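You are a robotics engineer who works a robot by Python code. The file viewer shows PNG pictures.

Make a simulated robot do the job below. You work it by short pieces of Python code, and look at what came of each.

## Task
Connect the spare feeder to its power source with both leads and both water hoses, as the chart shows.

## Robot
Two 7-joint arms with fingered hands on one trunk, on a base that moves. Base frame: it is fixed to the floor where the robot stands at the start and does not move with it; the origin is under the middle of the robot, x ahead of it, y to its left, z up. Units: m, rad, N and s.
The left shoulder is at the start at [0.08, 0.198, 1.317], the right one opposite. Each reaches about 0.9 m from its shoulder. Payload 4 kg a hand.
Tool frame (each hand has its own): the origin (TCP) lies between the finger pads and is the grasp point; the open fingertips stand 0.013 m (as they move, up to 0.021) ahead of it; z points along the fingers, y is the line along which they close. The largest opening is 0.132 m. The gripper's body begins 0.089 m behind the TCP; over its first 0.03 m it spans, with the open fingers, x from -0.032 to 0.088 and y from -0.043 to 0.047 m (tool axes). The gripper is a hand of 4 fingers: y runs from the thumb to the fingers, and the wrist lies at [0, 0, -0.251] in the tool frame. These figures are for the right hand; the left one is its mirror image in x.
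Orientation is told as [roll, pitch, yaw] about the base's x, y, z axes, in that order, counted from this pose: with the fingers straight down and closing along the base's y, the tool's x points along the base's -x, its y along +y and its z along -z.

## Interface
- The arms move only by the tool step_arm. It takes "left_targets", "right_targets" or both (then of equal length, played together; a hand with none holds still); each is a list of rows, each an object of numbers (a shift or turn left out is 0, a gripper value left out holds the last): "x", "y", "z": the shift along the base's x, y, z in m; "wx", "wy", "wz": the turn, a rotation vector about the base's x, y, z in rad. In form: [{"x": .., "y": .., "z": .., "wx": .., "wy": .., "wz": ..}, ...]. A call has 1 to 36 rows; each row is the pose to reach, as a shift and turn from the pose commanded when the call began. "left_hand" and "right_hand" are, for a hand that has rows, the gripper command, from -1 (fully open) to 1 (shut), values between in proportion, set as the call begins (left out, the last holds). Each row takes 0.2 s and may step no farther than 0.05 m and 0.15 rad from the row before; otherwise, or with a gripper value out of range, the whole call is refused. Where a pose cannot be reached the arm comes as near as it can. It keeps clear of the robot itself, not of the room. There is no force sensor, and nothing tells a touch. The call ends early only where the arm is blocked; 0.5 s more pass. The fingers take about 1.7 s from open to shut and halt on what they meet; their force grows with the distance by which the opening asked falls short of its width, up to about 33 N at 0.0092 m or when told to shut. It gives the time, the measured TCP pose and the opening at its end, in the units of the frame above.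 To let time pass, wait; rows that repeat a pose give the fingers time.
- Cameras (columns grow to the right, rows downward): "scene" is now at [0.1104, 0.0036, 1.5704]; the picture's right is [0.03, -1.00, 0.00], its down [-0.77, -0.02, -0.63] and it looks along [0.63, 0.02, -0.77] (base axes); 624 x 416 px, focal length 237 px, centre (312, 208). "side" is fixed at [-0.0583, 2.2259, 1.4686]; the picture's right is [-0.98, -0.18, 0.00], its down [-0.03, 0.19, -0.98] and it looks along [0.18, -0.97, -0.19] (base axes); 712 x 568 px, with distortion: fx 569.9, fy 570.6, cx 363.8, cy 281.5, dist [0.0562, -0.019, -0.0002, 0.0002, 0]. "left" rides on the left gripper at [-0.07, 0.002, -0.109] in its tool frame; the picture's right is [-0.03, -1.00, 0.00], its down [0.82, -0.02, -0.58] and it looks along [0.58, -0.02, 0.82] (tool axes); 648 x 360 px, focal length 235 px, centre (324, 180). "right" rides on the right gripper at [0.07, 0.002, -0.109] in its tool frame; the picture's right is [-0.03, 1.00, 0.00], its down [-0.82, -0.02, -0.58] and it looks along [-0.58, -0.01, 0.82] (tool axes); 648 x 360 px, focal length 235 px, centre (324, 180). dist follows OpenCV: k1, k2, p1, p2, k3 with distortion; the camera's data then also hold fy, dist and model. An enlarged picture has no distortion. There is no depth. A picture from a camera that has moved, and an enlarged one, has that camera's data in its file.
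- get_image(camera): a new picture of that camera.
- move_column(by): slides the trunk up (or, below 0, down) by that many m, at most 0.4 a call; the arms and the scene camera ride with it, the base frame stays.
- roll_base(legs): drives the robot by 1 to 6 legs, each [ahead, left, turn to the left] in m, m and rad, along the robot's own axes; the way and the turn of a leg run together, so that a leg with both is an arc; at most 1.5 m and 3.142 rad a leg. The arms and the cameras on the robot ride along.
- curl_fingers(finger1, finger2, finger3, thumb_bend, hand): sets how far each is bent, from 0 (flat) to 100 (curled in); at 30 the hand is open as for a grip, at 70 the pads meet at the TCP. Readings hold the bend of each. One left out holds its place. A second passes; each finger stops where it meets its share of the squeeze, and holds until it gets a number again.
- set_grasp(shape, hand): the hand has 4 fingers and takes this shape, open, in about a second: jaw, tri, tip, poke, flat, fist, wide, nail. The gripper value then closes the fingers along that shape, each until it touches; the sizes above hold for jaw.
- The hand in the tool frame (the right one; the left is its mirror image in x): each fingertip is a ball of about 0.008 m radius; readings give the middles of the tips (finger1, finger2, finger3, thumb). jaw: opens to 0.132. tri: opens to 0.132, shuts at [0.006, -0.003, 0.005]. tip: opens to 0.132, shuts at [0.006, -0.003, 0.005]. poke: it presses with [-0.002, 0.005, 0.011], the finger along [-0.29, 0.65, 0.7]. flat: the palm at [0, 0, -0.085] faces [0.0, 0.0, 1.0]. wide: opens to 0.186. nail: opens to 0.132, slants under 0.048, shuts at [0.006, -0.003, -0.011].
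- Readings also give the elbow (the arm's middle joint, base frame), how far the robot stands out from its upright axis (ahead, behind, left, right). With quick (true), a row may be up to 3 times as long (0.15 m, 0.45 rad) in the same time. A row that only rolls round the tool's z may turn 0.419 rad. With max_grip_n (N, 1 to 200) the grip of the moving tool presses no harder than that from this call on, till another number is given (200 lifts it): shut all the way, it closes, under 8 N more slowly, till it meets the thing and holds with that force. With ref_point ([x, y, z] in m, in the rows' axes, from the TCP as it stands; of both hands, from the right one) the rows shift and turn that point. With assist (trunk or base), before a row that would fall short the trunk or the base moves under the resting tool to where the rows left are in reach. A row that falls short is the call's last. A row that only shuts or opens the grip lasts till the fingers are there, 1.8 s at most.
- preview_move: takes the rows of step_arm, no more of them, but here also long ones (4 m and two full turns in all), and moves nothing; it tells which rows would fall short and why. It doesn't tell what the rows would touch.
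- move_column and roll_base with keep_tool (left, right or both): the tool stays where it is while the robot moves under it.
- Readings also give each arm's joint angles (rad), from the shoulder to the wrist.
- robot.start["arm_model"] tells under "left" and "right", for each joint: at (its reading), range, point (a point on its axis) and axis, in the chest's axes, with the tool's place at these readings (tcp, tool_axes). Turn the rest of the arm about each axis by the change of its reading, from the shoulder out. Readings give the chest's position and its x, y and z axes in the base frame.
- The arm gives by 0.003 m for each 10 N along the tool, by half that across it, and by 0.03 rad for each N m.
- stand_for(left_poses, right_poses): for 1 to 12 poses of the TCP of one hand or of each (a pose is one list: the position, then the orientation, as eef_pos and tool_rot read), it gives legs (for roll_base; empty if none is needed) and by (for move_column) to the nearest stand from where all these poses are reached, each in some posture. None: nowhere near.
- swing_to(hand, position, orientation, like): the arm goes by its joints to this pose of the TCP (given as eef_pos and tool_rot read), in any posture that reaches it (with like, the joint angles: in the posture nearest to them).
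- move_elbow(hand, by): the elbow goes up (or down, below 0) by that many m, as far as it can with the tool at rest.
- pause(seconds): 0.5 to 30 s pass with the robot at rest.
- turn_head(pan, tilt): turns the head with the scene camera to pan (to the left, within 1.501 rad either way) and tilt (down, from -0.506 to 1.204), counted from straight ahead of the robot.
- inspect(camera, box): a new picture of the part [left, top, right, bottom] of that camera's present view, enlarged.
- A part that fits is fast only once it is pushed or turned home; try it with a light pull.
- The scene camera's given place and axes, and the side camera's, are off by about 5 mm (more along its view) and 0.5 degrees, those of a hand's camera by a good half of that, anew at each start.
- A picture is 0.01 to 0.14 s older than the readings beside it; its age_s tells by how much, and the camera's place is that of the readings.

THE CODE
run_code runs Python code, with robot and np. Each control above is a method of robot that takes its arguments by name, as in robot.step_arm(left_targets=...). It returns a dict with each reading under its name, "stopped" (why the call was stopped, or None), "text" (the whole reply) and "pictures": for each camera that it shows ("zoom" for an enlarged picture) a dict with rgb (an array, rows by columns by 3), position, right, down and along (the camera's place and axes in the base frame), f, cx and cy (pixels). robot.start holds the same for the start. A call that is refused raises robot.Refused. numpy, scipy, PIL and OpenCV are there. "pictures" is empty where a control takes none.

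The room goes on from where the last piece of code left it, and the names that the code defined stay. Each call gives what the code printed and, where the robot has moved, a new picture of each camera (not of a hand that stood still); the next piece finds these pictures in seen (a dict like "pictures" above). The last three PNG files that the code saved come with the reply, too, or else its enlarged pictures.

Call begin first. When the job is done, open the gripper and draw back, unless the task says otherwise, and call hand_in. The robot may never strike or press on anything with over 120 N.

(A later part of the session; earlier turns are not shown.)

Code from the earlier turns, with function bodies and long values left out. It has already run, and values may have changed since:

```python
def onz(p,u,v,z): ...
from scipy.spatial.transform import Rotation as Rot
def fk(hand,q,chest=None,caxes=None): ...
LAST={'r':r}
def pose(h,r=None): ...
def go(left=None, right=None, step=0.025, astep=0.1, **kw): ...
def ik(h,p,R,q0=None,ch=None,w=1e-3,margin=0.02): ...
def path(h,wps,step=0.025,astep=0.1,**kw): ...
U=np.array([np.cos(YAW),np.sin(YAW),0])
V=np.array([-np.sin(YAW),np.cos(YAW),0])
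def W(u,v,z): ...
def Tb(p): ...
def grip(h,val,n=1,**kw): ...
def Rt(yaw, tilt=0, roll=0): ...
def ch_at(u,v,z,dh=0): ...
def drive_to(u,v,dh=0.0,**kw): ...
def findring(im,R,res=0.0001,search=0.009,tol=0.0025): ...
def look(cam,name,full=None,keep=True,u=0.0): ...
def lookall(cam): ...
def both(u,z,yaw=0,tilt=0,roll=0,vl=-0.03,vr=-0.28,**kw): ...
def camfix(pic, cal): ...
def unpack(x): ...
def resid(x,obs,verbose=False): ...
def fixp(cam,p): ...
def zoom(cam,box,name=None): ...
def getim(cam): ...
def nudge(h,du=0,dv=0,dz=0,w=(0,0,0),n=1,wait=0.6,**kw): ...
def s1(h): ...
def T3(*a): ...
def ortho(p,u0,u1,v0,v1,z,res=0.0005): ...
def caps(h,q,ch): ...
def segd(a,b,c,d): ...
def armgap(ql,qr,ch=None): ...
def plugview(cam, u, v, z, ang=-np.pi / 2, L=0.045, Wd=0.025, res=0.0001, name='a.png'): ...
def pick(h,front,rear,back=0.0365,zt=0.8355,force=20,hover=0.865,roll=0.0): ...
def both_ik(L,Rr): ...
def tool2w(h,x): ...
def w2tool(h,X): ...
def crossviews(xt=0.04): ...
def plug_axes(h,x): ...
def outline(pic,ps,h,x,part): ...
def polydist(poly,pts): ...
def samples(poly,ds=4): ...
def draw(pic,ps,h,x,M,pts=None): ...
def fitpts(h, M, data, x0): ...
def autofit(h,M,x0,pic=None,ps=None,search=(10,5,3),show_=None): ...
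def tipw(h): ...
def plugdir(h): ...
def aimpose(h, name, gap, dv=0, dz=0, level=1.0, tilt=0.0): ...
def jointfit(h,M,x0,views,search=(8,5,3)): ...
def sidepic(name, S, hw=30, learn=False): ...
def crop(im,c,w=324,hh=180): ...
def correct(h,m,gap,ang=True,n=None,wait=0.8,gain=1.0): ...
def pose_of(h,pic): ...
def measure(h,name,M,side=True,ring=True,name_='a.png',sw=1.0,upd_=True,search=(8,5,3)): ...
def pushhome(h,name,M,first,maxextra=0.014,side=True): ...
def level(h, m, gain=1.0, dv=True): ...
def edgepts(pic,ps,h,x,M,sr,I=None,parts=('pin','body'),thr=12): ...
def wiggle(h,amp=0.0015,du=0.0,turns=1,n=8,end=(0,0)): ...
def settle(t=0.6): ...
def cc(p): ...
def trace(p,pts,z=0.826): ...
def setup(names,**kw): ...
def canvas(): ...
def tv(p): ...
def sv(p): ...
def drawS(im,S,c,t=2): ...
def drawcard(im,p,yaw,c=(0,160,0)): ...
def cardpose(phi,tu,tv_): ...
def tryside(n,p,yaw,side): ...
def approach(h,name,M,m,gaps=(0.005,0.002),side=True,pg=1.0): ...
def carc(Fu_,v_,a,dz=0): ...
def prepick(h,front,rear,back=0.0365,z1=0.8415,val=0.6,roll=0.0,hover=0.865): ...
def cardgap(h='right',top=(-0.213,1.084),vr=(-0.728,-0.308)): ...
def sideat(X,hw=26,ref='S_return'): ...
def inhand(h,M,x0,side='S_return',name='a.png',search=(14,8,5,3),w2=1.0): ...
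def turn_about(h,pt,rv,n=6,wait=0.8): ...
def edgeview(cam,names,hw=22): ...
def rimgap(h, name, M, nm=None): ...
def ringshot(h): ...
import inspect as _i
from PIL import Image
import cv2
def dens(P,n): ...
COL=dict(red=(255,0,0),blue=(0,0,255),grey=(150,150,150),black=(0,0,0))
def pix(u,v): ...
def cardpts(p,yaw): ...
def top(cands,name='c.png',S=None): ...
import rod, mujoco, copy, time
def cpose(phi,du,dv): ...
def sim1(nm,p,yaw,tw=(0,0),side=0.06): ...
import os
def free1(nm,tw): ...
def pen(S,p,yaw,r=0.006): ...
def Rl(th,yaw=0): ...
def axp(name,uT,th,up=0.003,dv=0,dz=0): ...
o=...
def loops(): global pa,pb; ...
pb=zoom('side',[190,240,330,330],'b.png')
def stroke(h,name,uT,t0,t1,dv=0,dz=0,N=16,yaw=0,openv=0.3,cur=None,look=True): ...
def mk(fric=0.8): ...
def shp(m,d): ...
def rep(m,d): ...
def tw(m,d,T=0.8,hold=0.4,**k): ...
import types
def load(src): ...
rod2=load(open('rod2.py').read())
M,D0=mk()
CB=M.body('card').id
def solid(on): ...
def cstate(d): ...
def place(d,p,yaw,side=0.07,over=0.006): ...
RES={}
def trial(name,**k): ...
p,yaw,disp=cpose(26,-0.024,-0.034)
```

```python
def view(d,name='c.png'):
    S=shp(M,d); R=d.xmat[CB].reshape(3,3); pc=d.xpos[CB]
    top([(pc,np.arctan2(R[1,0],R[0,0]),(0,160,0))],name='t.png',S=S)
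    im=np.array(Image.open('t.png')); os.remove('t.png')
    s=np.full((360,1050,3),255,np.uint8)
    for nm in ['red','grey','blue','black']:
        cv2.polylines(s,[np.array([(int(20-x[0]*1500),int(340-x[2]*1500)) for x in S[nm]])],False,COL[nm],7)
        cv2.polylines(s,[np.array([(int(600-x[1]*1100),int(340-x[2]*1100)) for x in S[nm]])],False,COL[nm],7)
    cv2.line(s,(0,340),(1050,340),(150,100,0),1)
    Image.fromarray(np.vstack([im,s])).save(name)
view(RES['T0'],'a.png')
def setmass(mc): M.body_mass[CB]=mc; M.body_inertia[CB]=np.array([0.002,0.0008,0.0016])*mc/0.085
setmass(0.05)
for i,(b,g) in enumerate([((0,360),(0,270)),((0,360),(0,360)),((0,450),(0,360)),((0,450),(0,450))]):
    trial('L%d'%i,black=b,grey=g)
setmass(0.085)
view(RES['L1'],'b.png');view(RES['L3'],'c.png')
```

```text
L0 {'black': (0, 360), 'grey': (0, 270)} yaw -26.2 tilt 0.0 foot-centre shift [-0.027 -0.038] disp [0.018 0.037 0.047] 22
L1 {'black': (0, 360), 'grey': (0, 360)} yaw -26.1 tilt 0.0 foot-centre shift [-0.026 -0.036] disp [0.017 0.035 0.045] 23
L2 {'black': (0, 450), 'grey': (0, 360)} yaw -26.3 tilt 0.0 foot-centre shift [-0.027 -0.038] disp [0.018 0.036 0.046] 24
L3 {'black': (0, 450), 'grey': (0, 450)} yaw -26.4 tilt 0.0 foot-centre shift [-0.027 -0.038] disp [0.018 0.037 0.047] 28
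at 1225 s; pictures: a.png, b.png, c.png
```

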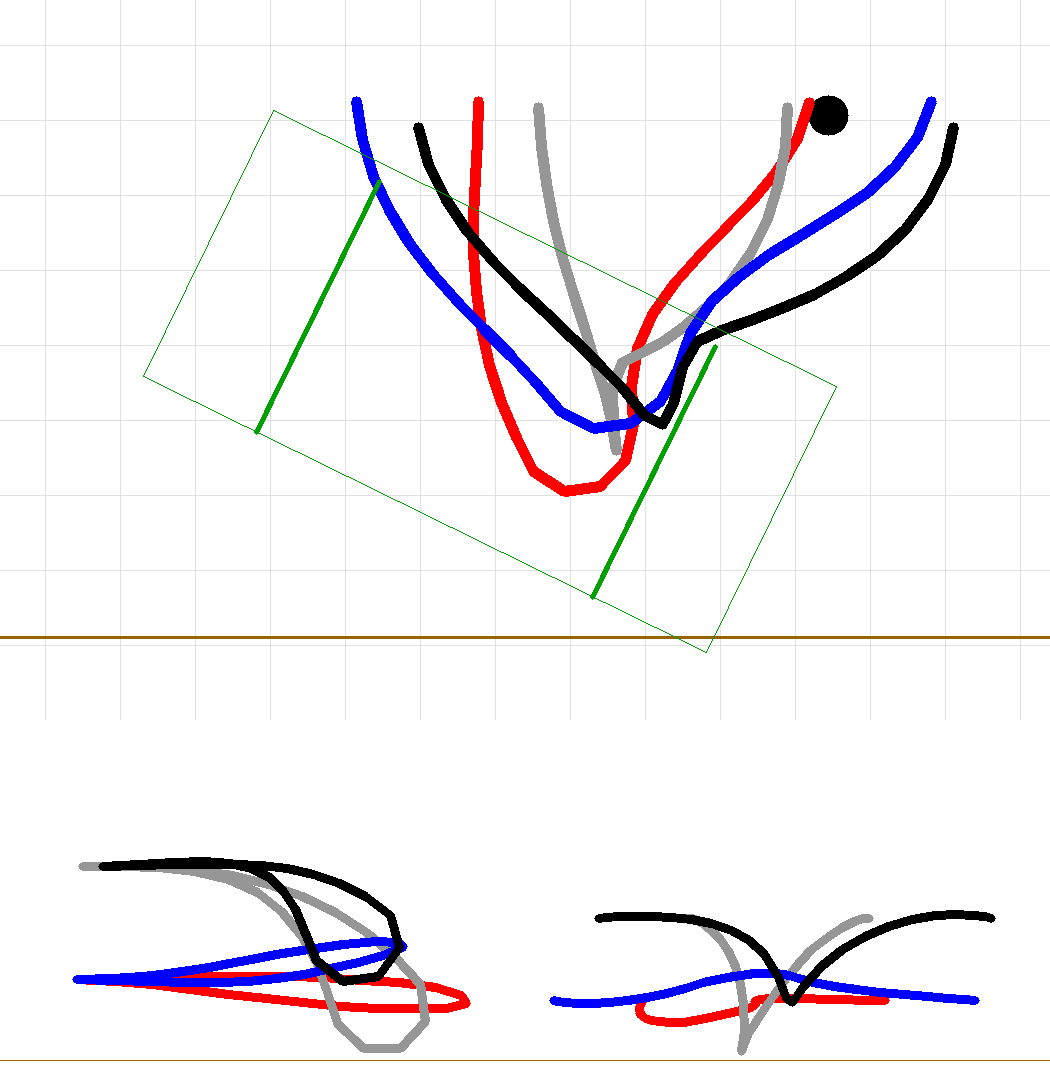

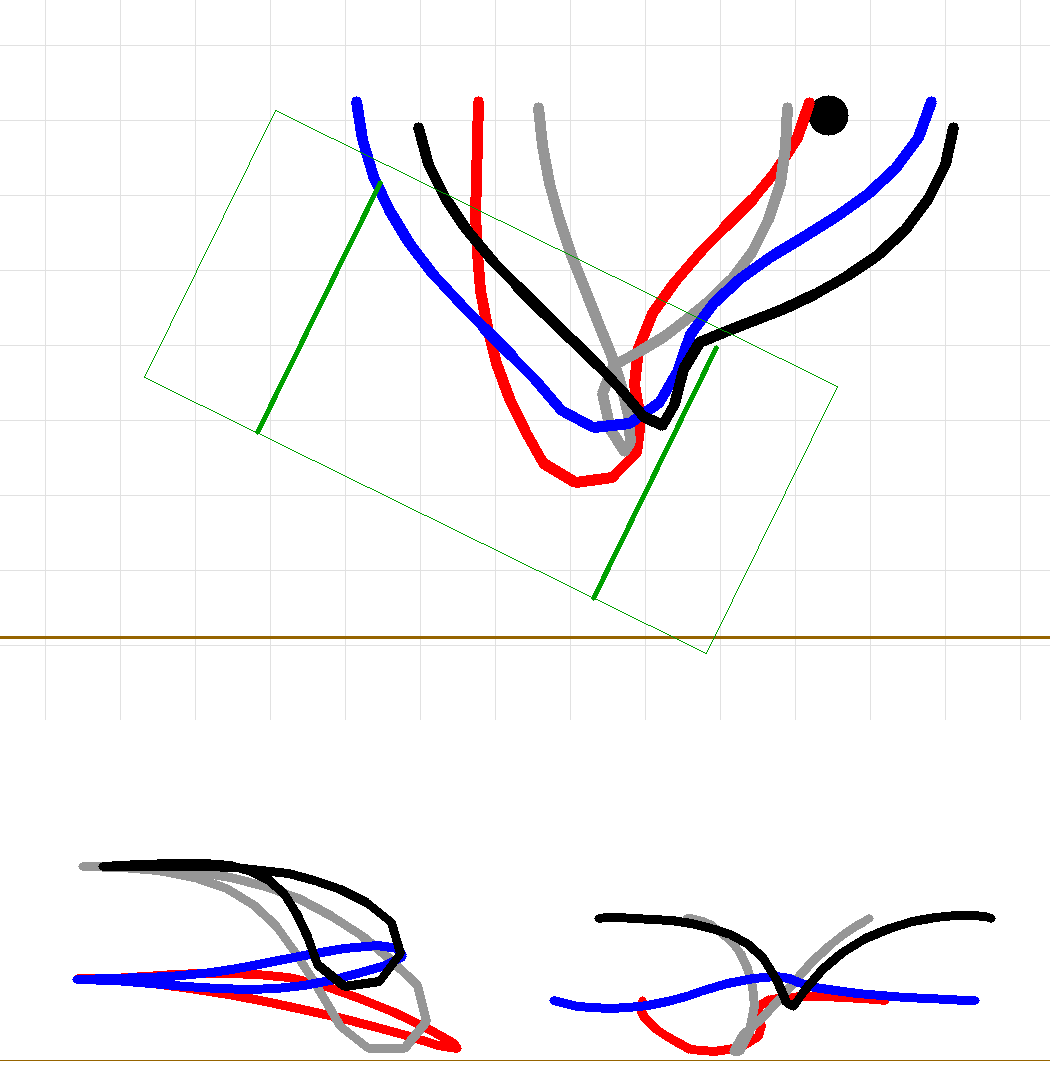

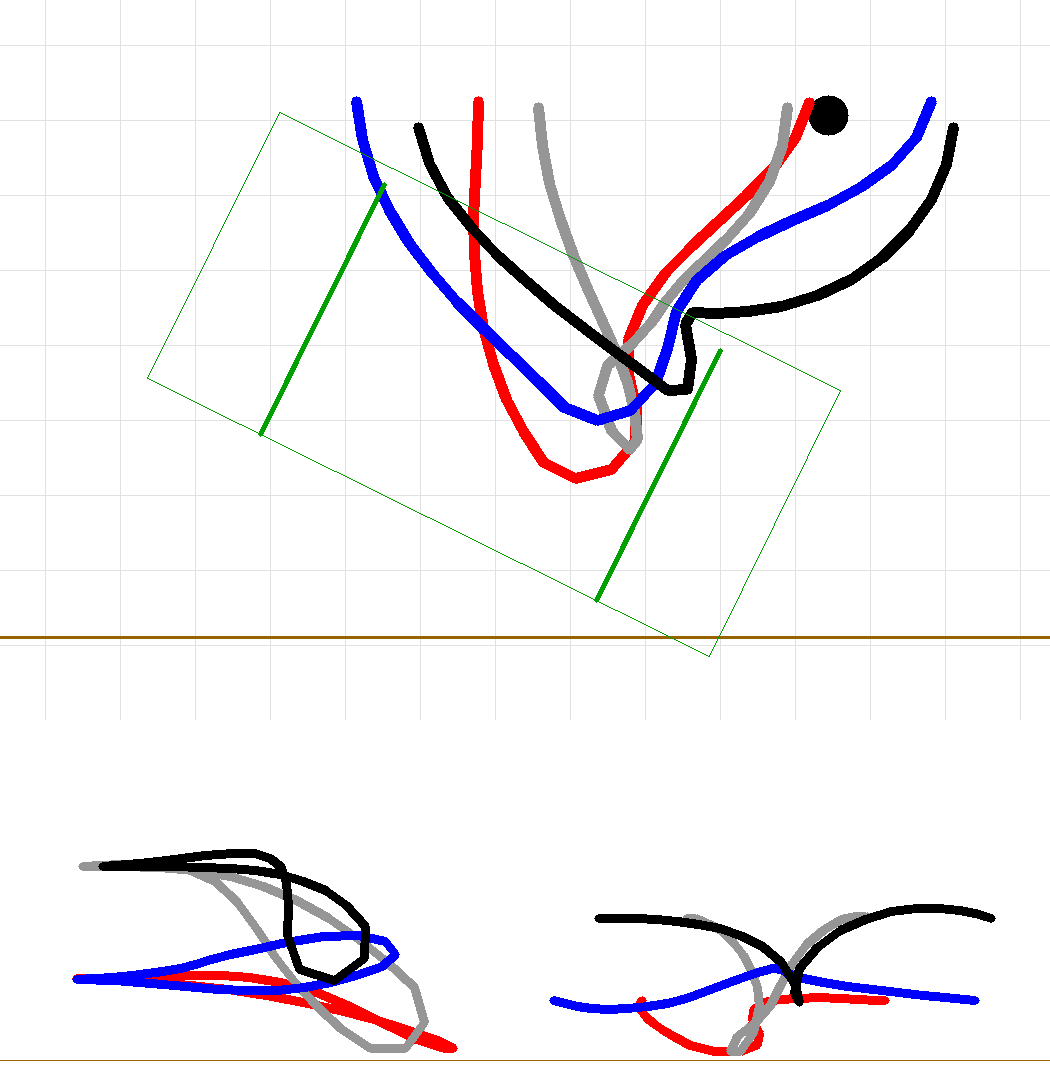

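```python
stroke('right','F_power',-0.041,-43,20,dv=0.002,look=False)
stroke('right','F_power',-0.041,-43,20,dv=0.002)
pa=zoom('scene',[240,190,400,320],'a.png')
```

```text
right [-0.0405 -0.3517  0.9508] [-0.745  0.008  0.005] w 0.0141 elb z 1.234 chest z 1.4272
right [-0.0409 -0.3545  0.9501] [ 0.352  0.003 -0.005] w 0.014 elb z 1.224 chest z 1.433
right [-0.0403 -0.3555  0.9483] [ 0.348 -0.001 -0.004] w 0.0462 elb z 1.225 chest z 1.4325
right [-0.0419 -0.354   0.9485] [-0.754 -0.    -0.002] w 0.0094 elb z 1.234 chest z 1.431
right [-0.0416 -0.354   0.9487] [ 0.347 -0.006 -0.001] w 0.0089 elb z 1.224 chest z 1.4324
right [-0.0401 -0.3527  0.951 ] [ 0.347 -0.007  0.   ] w 0.0466 elb z 1.223 chest z 1.4324
at 1249 s; pictures: scene, side, c.png, a.png
```

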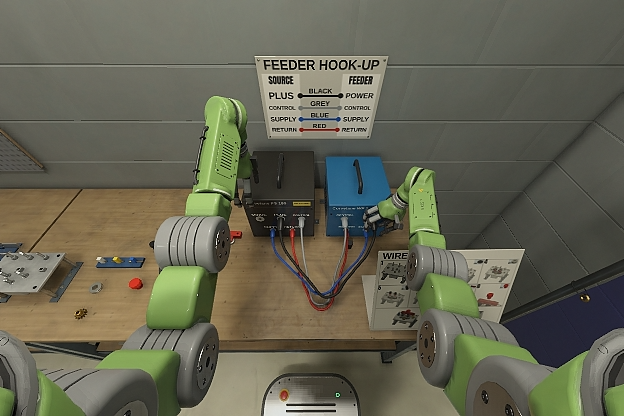

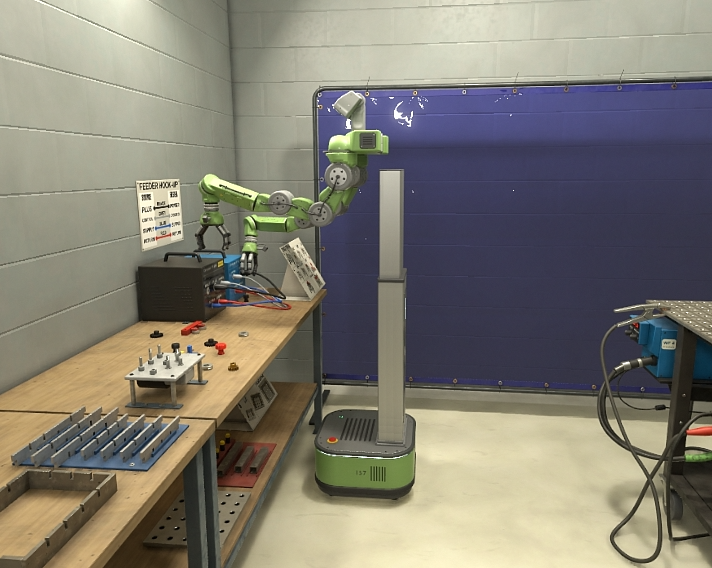

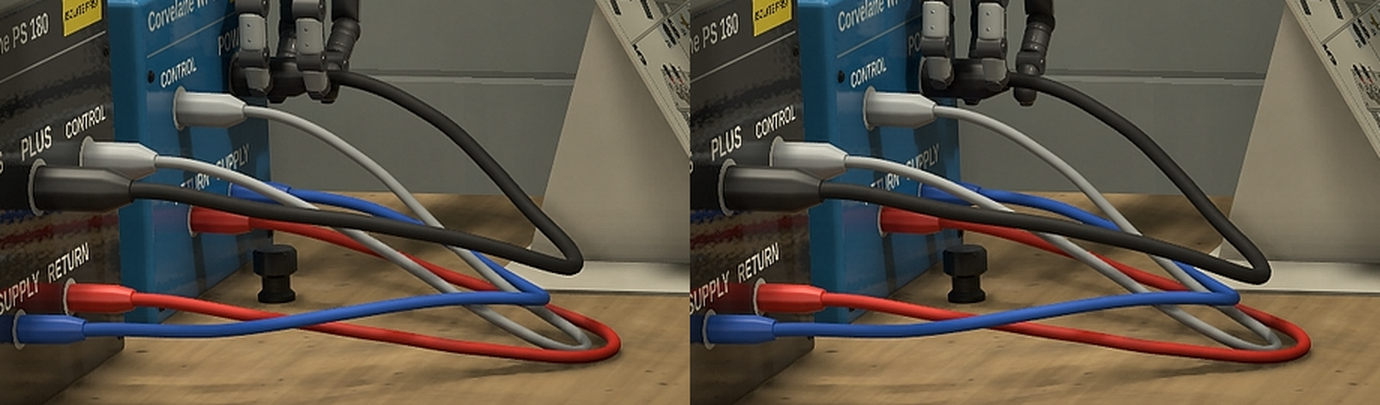

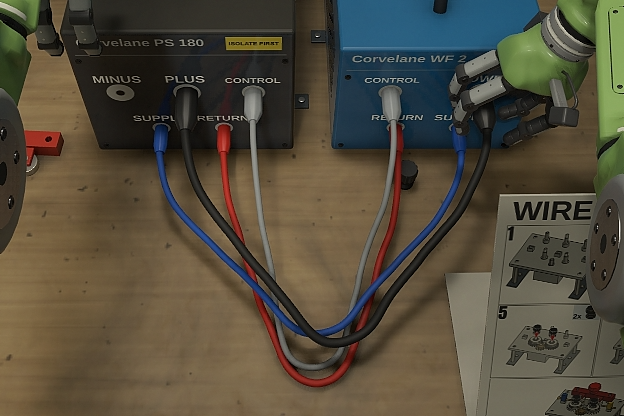

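```python
def sidecrop(): return robot.inspect(camera='side',box=[190,240,330,330])['pictures']['zoom']['rgb'][170:440,100:560]
SC=[sidecrop()]
for i in range(2):
    stroke('right','F_power',-0.041,-43,20,dv=0.002,look=False); SC.append(sidecrop())
SC.append(pb['rgb'][170:440,100:560])
Image.fromarray(np.vstack([np.hstack(SC[:2]),np.hstack(SC[2:4])])).resize((1380,810),Image.LANCZOS).save('c.png')
```

```text
right [-0.0414 -0.3525  0.9486] [-0.746  0.005  0.002] w 0.009 elb z 1.232 chest z 1.4325
right [-0.0421 -0.3531  0.946 ] [ 0.346  0.007 -0.001] w 0.008 elb z 1.226 chest z 1.4324
right [-0.0403 -0.3548  0.9484] [ 0.347 -0.    -0.001] w 0.0468 elb z 1.227 chest z 1.4333
right [-0.0416 -0.3531  0.9514] [-0.748 -0.    -0.011] w 0.0103 elb z 1.235 chest z 1.4326
right [-0.0405 -0.3538  0.9497] [ 0.344 -0.004 -0.   ] w 0.0099 elb z 1.226 chest z 1.434
right [-0.0421 -0.3543  0.949 ] [ 0.345 -0.007  0.003] w 0.0475 elb z 1.224 chest z 1.4341
at 1274 s; pictures: scene, right, side, c.png
```

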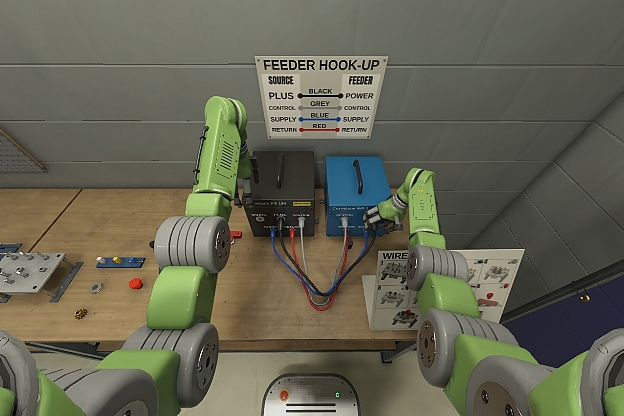

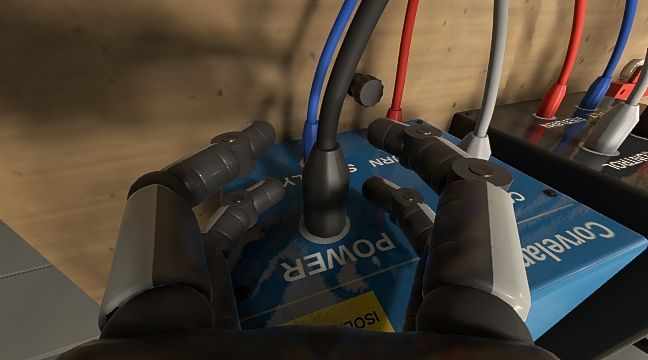

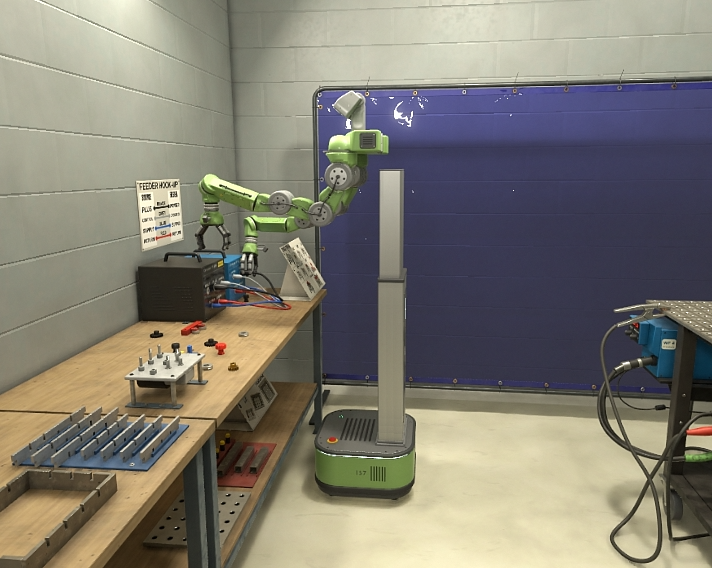

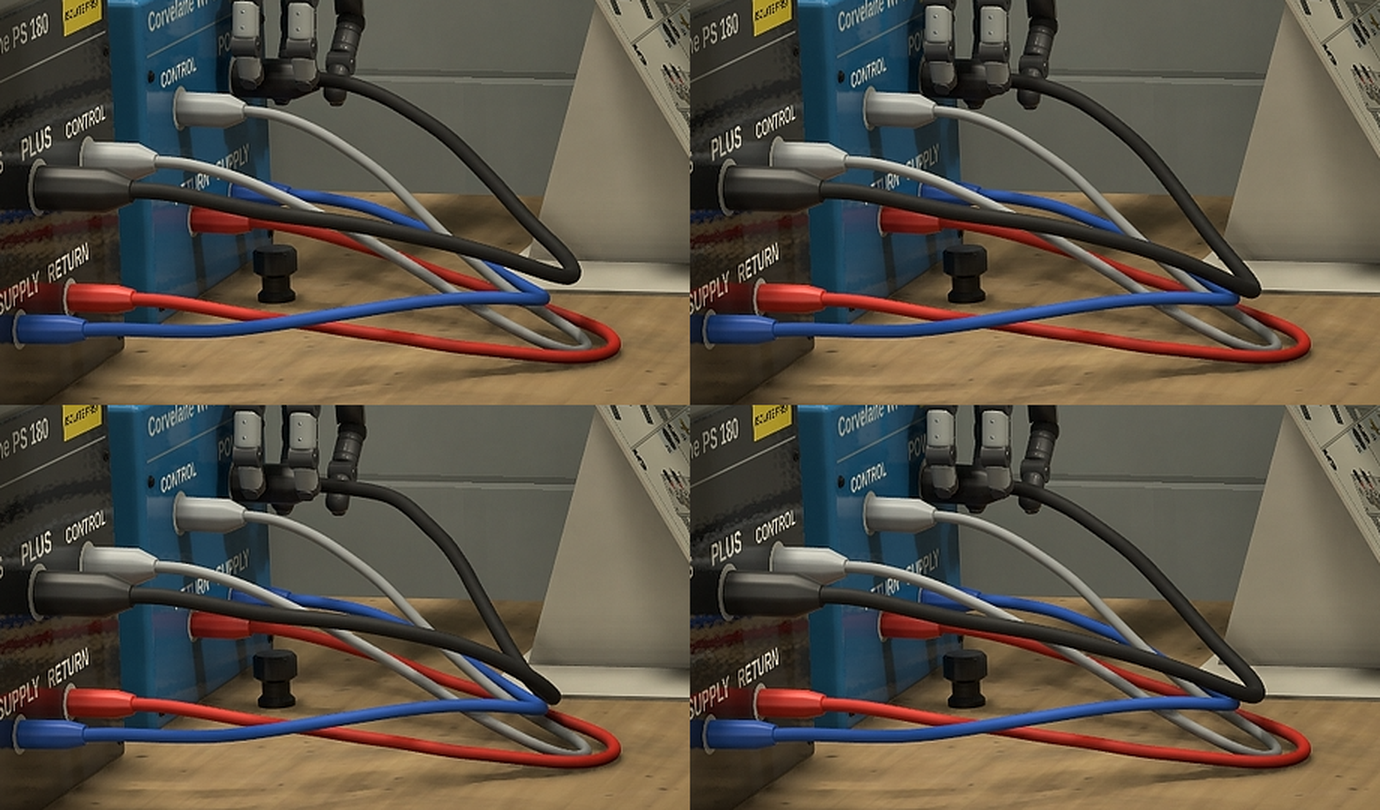

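```python
pa=zoom('scene',[240,190,400,320],'a.png')
pb=zoom('side',[190,240,330,330],'b.png')
```

```text
at 1274 s; pictures: a.png, b.png
```

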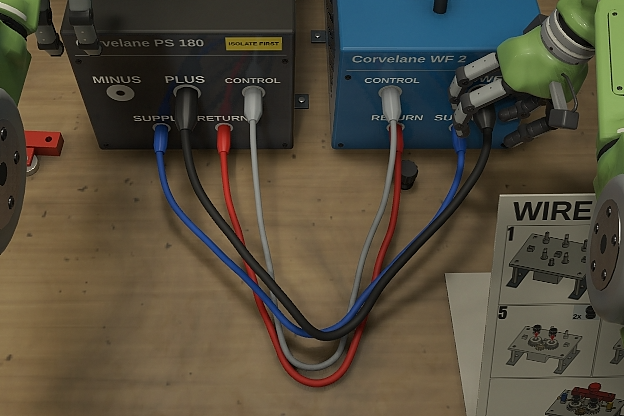

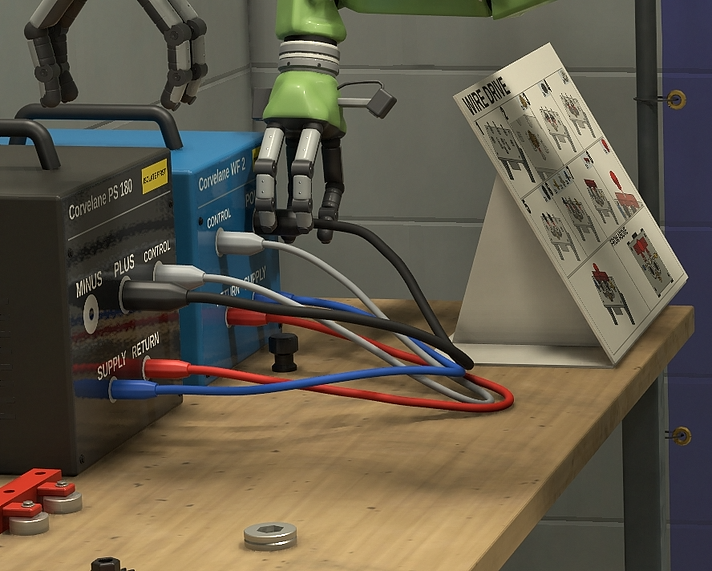

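```python
path('right',[(axp('F_power',-0.041,20,0.06,dv=0.002),Rl(20)),(W(-0.08,-0.38,1.10),Rl(8)),(W(-0.08,-0.38,1.16),Rl(0))]); settle(0.5); s1('right')
print(ch_at(-0.9,-0.3,1.43,0.5))
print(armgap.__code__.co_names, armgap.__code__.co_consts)
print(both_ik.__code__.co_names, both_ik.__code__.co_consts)
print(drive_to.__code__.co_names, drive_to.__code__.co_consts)
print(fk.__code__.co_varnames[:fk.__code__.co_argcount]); o=fk('right',np.array(LAST['right_joint angles'])); print(o)
print([ (j['range']) for j in robot.start['arm_model']['right']['joints']] if 'joints' in robot.start['arm_model']['right'] else robot.start['arm_model']['right'])
```

```text
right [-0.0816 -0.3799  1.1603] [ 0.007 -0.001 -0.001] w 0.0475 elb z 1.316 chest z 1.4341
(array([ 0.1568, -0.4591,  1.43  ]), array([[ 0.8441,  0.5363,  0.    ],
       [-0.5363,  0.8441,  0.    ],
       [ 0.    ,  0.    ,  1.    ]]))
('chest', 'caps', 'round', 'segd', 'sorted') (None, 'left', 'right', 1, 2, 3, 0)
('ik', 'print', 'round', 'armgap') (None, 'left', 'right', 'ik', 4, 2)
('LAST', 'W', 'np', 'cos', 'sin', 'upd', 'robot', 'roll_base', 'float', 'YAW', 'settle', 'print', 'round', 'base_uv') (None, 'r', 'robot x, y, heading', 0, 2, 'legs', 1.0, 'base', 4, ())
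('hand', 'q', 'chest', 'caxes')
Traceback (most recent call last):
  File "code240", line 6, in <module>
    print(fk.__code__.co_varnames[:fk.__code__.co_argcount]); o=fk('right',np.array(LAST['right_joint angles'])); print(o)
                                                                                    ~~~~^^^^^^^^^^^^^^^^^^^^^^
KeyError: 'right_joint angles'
at 1277 s; pictures: scene, right, side
```

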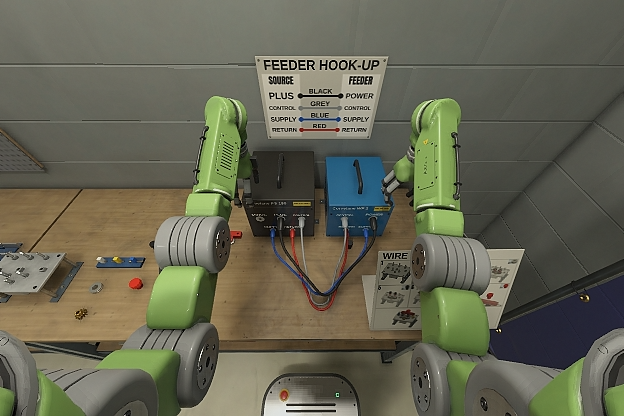

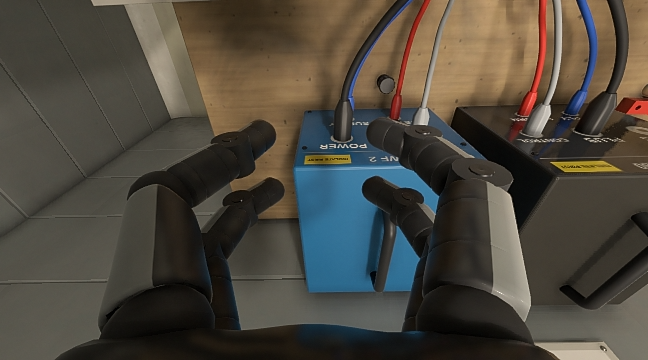

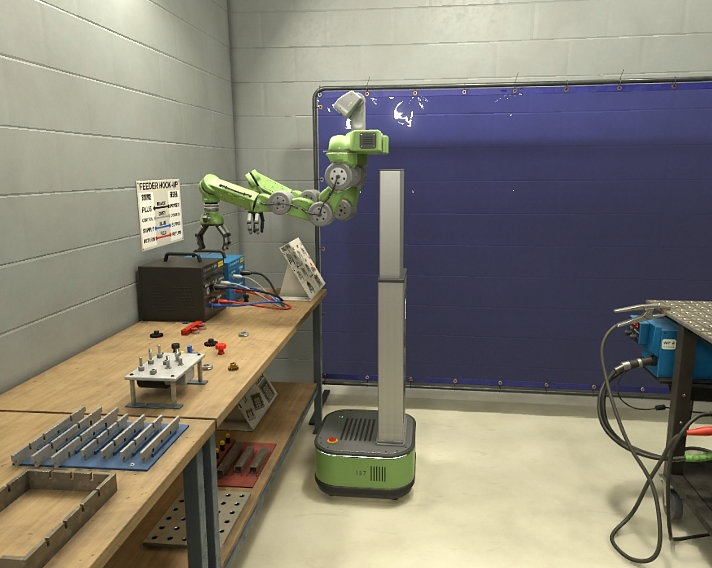

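```python
print(LAST.keys())
rr=LAST['r']; QL=np.array(rr['left_joint angles']); QR=np.array(rr['right_joint angles']); print(QL,QR)
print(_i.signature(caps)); 
ch=(np.array(rr['chest position']),np.array(rr['chest axes']))
print(fk('right',QR,*ch))
print(armgap(QL,QR))
am=robot.start['arm_model']['right']; print(am.keys() if isinstance(am,dict) else type(am))
for k,v in am.items():
    if isinstance(v,list) and isinstance(v[0],dict):
        for j in v: print(j['range'],j['point'])
```

```text
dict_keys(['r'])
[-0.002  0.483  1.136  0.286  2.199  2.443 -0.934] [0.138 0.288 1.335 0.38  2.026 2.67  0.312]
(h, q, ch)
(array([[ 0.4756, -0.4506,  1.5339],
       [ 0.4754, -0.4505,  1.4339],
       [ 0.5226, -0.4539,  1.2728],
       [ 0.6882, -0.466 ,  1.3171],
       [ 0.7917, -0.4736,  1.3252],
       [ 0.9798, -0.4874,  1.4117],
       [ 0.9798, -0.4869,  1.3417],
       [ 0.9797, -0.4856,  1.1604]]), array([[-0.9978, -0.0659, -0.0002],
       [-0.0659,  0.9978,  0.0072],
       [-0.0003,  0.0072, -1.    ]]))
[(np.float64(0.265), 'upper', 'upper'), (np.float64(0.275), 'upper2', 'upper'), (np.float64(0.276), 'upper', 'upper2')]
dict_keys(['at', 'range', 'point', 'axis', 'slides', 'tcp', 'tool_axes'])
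at 1277 s; pictures: none, as the robot has not moved
```

```python
print(am['range'])
def Ryl(yaw,th): return Rot.from_rotvec((U*np.cos(yaw)+V*np.sin(yaw))*np.radians(th)).as_matrix()@Rt(yaw)
Lp=[(W(-0.46,-0.06,1.115),Rt(np.pi/2)),(W(-0.41,-0.06,1.10),Rt(np.pi/2)),(W(-0.318,-0.06,1.071),Rt(np.pi/2)),(W(-0.25,-0.06,1.071),Rt(np.radians(75))),(W(-0.18,-0.066,1.071),Rt(np.radians(64)))]
ya=np.radians(-33)
Rp=[(W(-0.17,-0.25,1.02),Rt(ya)),(W(-0.17,-0.25,0.83),Rt(ya)),(W(-0.165,-0.20,0.90),Ryl(ya,10))]
def ok(h,pr,ch,q0):
    o=ik(h,pr[0],pr[1],q0=q0,ch=ch); return (o[1]<0.002 and o[2]<0.015),o[0]
for dh in (0,0.3,0.55):
  for cz in (1.43,1.33):
    for vb in (-0.15,-0.3,-0.42):
        line=''
        for ub in (-1.0,-0.95,-0.9,-0.85,-0.8,-0.75):
            ch=ch_at(ub,vb,cz,dh)
            line+=' | '+''.join('L' if ok('left',x,ch,QL)[0] else '.' for x in Lp)+' '+''.join('R' if ok('right',x,ch,QR)[0] else '.' for x in Rp)
        print(dh,cz,vb,line)
```

```text
[[-1.8675, 1.8675], [-1.15192, 2.16421], [-0.45379, 1.65806], [0.03491, 2.56563], [-2.86234, 2.86234], [-2.86234, 2.86234], [-3.00197, 3.00197]]
0 1.43 -0.15  | LLL.. ... | LLLL. ... | .LLL. ... | .LLLL R.. | ..LLL R.R | ..LLL RRR
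0 1.43 -0.3  | LLL.. ... | LLLL. ... | .LLL. ... | .LLLL ... | ..LLL R.. | ..LLL R.R
0 1.43 -0.42  | LLL.. ... | LLL.. ... | LLLL. ... | .LLLL ... | ..LLL ... | ..LLL R..
0 1.33 -0.15  | .LL.. ... | .LLL. ... | ..LL. ... | ..LLL R.R | ...LL RRR | ....L RRR
0 1.33 -0.3  | .LL.. ... | ..LL. ... | ..LLL ... | ..LLL ... | ...LL R.R | ....L RRR
0 1.33 -0.42  | LLL.. ... | .LLL. ... | ..LL. ... | ..LLL ... | ...LL ... | ...LL R.R
0.3 1.43 -0.15  | LL... ... | LLL.. ... | LLL.. R.. | LLLL. R.R | .LLLL RRR | ..LLL RRR
0.3 1.43 -0.3  | LL... ... | LLL.. ... | LLLL. ... | .LLL. R.R | .LLLL RRR | ..LLL RRR
0.3 1.43 -0.42  | LL... ... | LLL.. ... | LLL.. ... | LLLL. ... | .LLLL R.. | .LLLL R.R
0.3 1.33 -0.15  | LL... ... | LLL.. ... | .LLL. RRR | ..LL. RRR | ..LLL RRR | ...LL RRR
0.3 1.33 -0.3  | LL... ... | .LL.. ... | .LLL. R.R | ..LL. RRR | ..LLL RRR | ...LL RRR
0.3 1.33 -0.42  | LL... ... | LLL.. ... | .LL.. ... | ..LL. R.. | ..LLL RRR | ...LL RRR
0.55 1.43 -0.15  | LL... ... | LL... R.. | LLL.. R.R | LLL.. RRR | LLLL. RRR | .LLLL RRR
0.55 1.43 -0.3  | LL... ... | LL... ... | LLL.. R.R | LLLL. RRR | .LLL. RRR | .LLLL RRR
0.55 1.43 -0.42  | LL... ... | LL... ... | LLL.. ... | LLL.. R.R | LLLL. RRR | .LLLL RRR
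0.55 1.33 -0.15  | LL... ... | LL... R.R | LLL.. RRR | .LLL. RRR | ..LL. RRR | ..LLL RRR
0.55 1.33 -0.3  | LL... ... | LL... R.R | LLL.. RRR | .LLL. RRR | ..LL. RRR | ..LLL RRR
0.55 1.33 -0.42  | LL... ... | LL... ... | LLL.. R.R | .LL.. RRR | ..LL. RRR | ..LLL RRR
at 1277 s; pictures: none, as the robot has not moved
```

```python
go(left=(W(-0.07,0.06,1.165),Rt(np.pi/2)),right=(W(-0.08,-0.36,1.17),Rt(0)))
grip('left',0.4)
drive_to(-0.87,-0.116)
drive_to(-0.87,-0.50)
s1('left'); s1('right')
```

```text
base [-0.8695 -0.1135  0.001 ]
base [-0.8792 -0.5008 -0.022 ]
left [-0.2793 -0.338   1.1645] [ 0.     0.002 -1.584] w 0.0392 elb z 1.336 chest z 1.4332
right [-0.2957 -0.7572  1.1693] [-0.001  0.    -0.018] w 0.0475 elb z 1.323 chest z 1.4332
at 1288 s; pictures: scene, right, left, side
```

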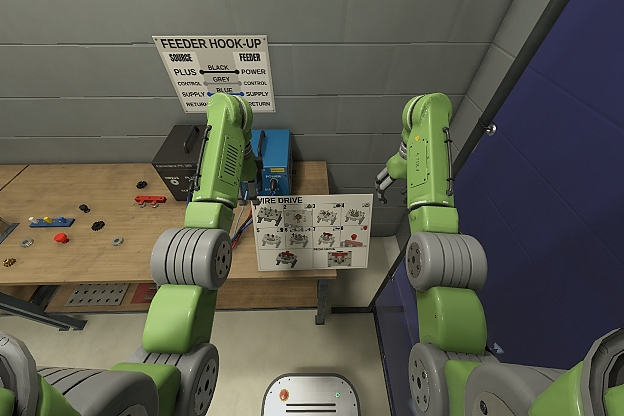

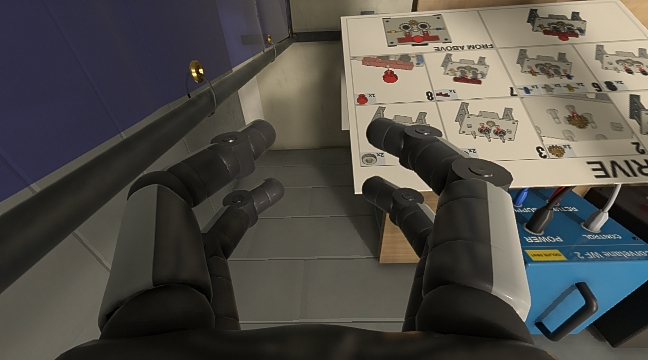

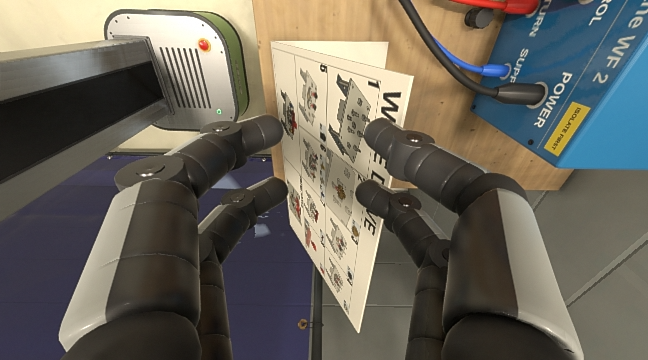

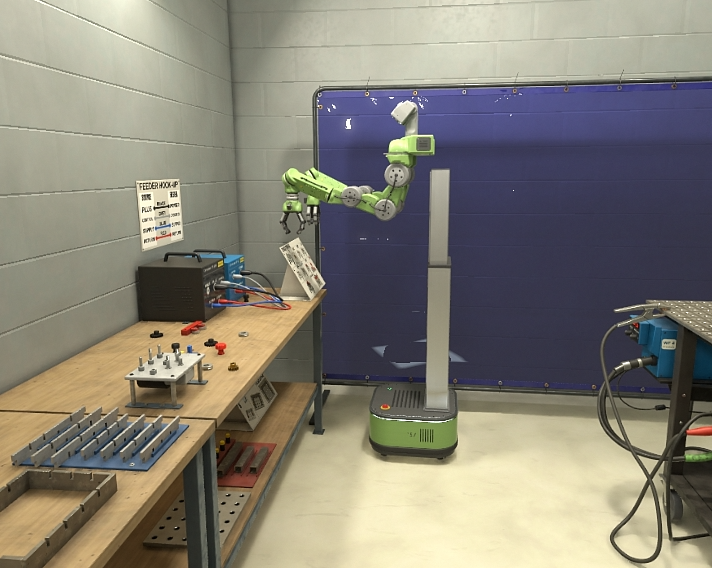

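```python
pl=seen['left']; ps=seen['scene']
print('TL',Tb(onz(pl,414,75,1.084)),'TR',Tb(onz(pl,359,333,1.084)),'FL',Tb(onz(pl,270.5,41,0.821)),'RL',Tb(onz(pl,388,41.5,0.822)))
print('TR right cam',Tb(onz(seen['right'],354,194,1.084)),'scene',Tb(onz(ps,373,194.5,1.084)))
LC=Rt(np.pi/2+0.013)
path('left',[(W(-0.222,-0.518,1.14),LC)]); settle(0.5); s1('left')
```

```text
TL [-0.2123 -0.3049  1.084 ] TR [-0.21   -0.7454  1.084 ] FL [-0.3685 -0.3061  0.821 ] RL [-0.1731 -0.3042  0.822 ]
TR right cam [-0.2087 -0.7293  1.084 ] scene [-0.2163 -0.7235  1.084 ]
left [-0.2212 -0.5173  1.1419] [ 0.005  0.001 -1.557] w 0.0393 elb z 1.352 chest z 1.4331
at 1291 s; pictures: scene, left, side
```

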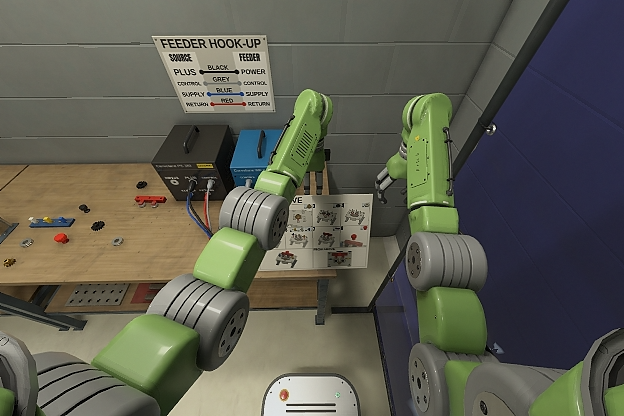

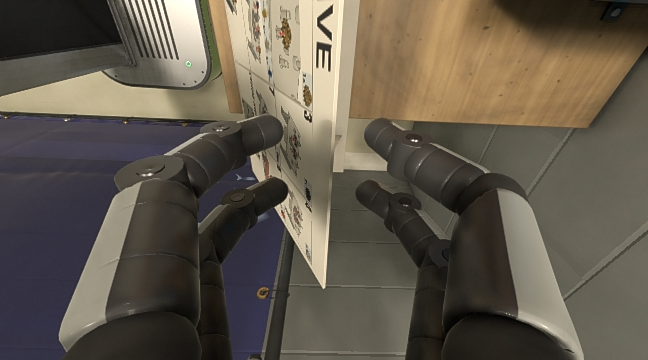

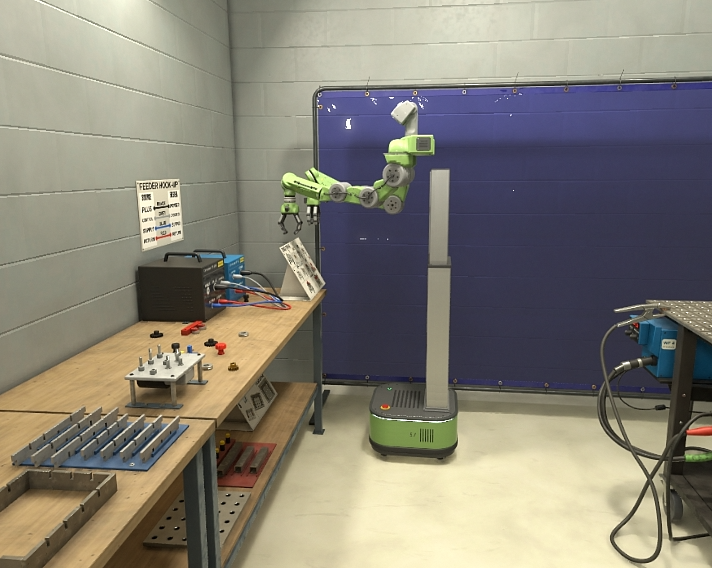

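```python
path('left',[(W(-0.221,-0.517,1.072),LC)],step=0.012); settle(0.5)
grip('left',1.0,max_grip_n=12); s1('left')
Fu=-0.221-0.2855*np.cos(np.radians(59.6))
print(Fu,Tb(carc(Fu,-0.517,59.6)),Tb(carc(Fu,-0.517,76)))
```

```text
left [-0.2221 -0.5169  1.0714] [-0.008  0.003 -1.557] w 0.0013 elb z 1.314 chest z 1.4331
-0.36547263965659227 [-0.6498 -0.517   0.8527] [-0.1301 -0.517   0.9886]
at 1296 s; pictures: scene, left, side
```

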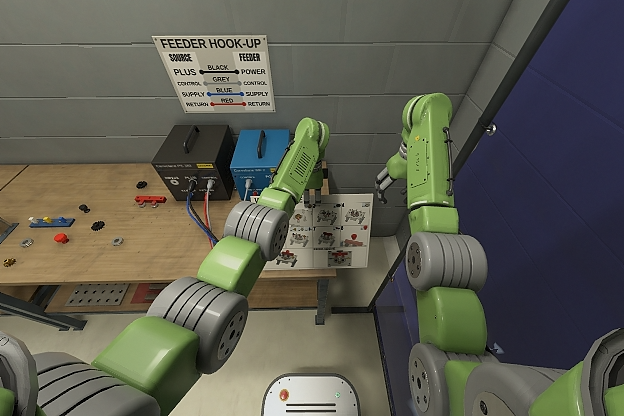

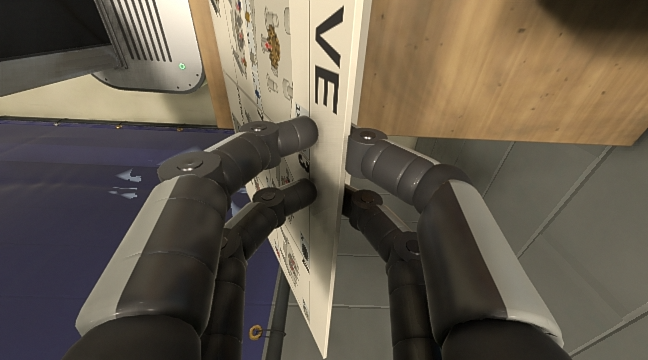

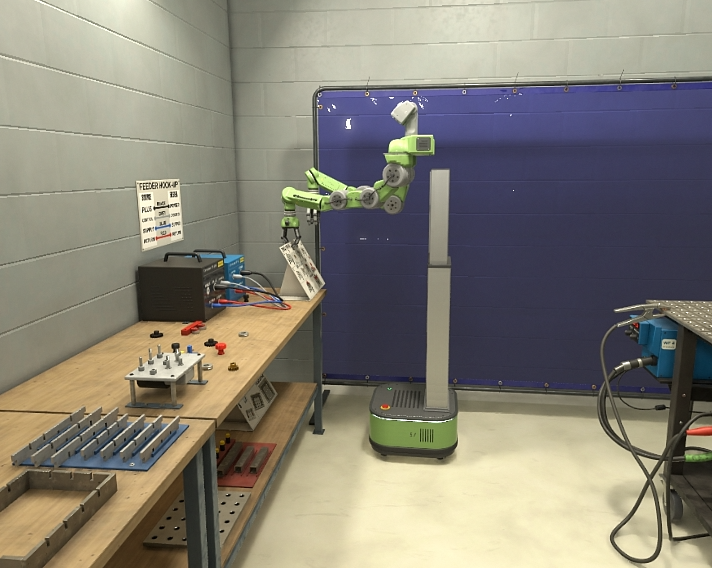

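```python
wps=[(carc(Fu,-0.517,np.radians(a)),LC) for a in np.linspace(59.6,76,9)[1:]]
print([np.round(Tb(w[0]),3).tolist() for w in wps[::7]])
assert abs(Tb(wps[0][0])[2]-1.076)<0.01
path('left',wps,step=0.008); settle(0.3)
nudge('left',dz=0.018,n=4); settle(1.0); s1('left')
pb=zoom('side',[220,190,380,330],'b.png')
```

```text
[[-0.23, -0.517, 1.078], [-0.296, -0.517, 1.104]]
left [-0.2967 -0.5179  1.1222] [-0.001 -0.002 -1.559] w 0.0008 elb z 1.296 chest z 1.433
at 1304 s; pictures: scene, left, side, b.png
```

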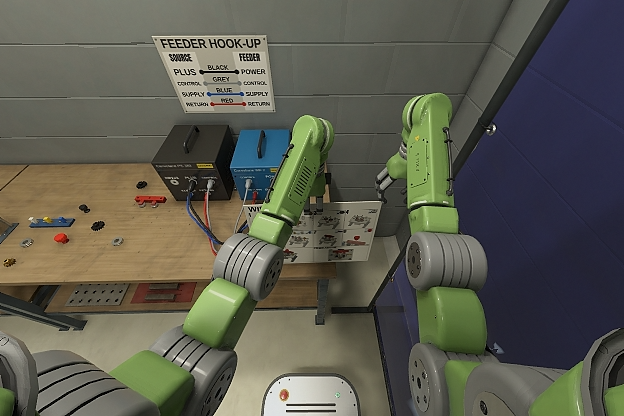

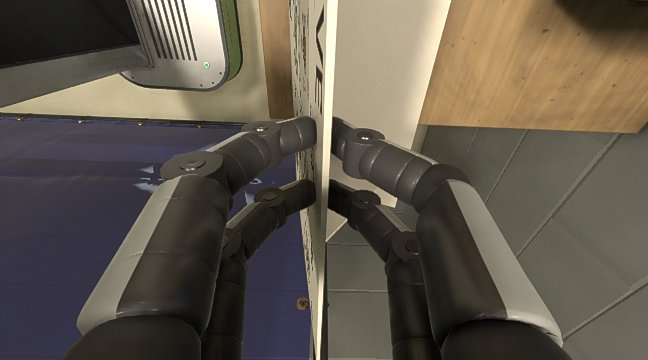

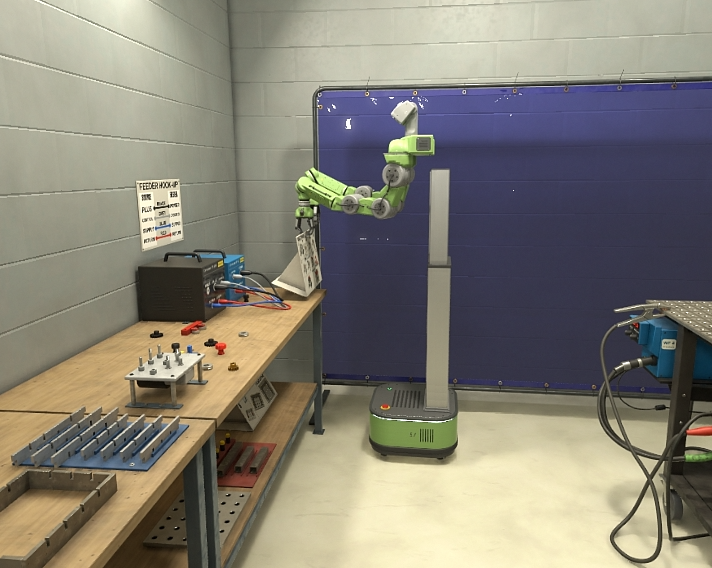

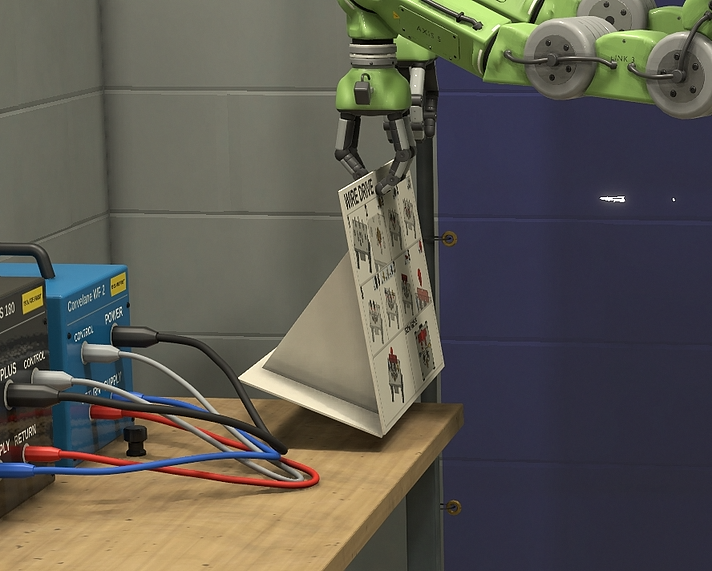

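```python
drive_to(-1.06,-0.50)
drive_to(-1.06,-0.30)
s1('left'); s1('right')
pL=Tb(pose('left')[0])
path('left',[(W(-0.465,-0.03,1.12),Rt(np.pi/2))],step=0.015); settle(0.5)
path('right',[(W(-0.53,-0.74,1.17),Rt(-0.5))]); settle(0.5)
s1('left'); s1('right')
```

```text
base [-1.057 -0.502  0.004]
base [-1.0597 -0.3009 -0.005 ]
left [-0.4801 -0.3076  1.1236] [ 0.003 -0.005 -1.542] w 0.0009 elb z 1.291 chest z 1.4334
right [-0.4735 -0.5479  1.169 ] [-0.002  0.001 -0.001] w 0.0475 elb z 1.325 chest z 1.4334
left [-0.4655 -0.0317  1.122 ] [ 0.002 -0.001 -1.568] w 0.0001 elb z 1.299 chest z 1.4334
right [-0.5295 -0.7383  1.172 ] [ 0.004  0.006 -0.497] w 0.0475 elb z 1.330 chest z 1.4334
at 1318 s; pictures: scene, right, left, side
```

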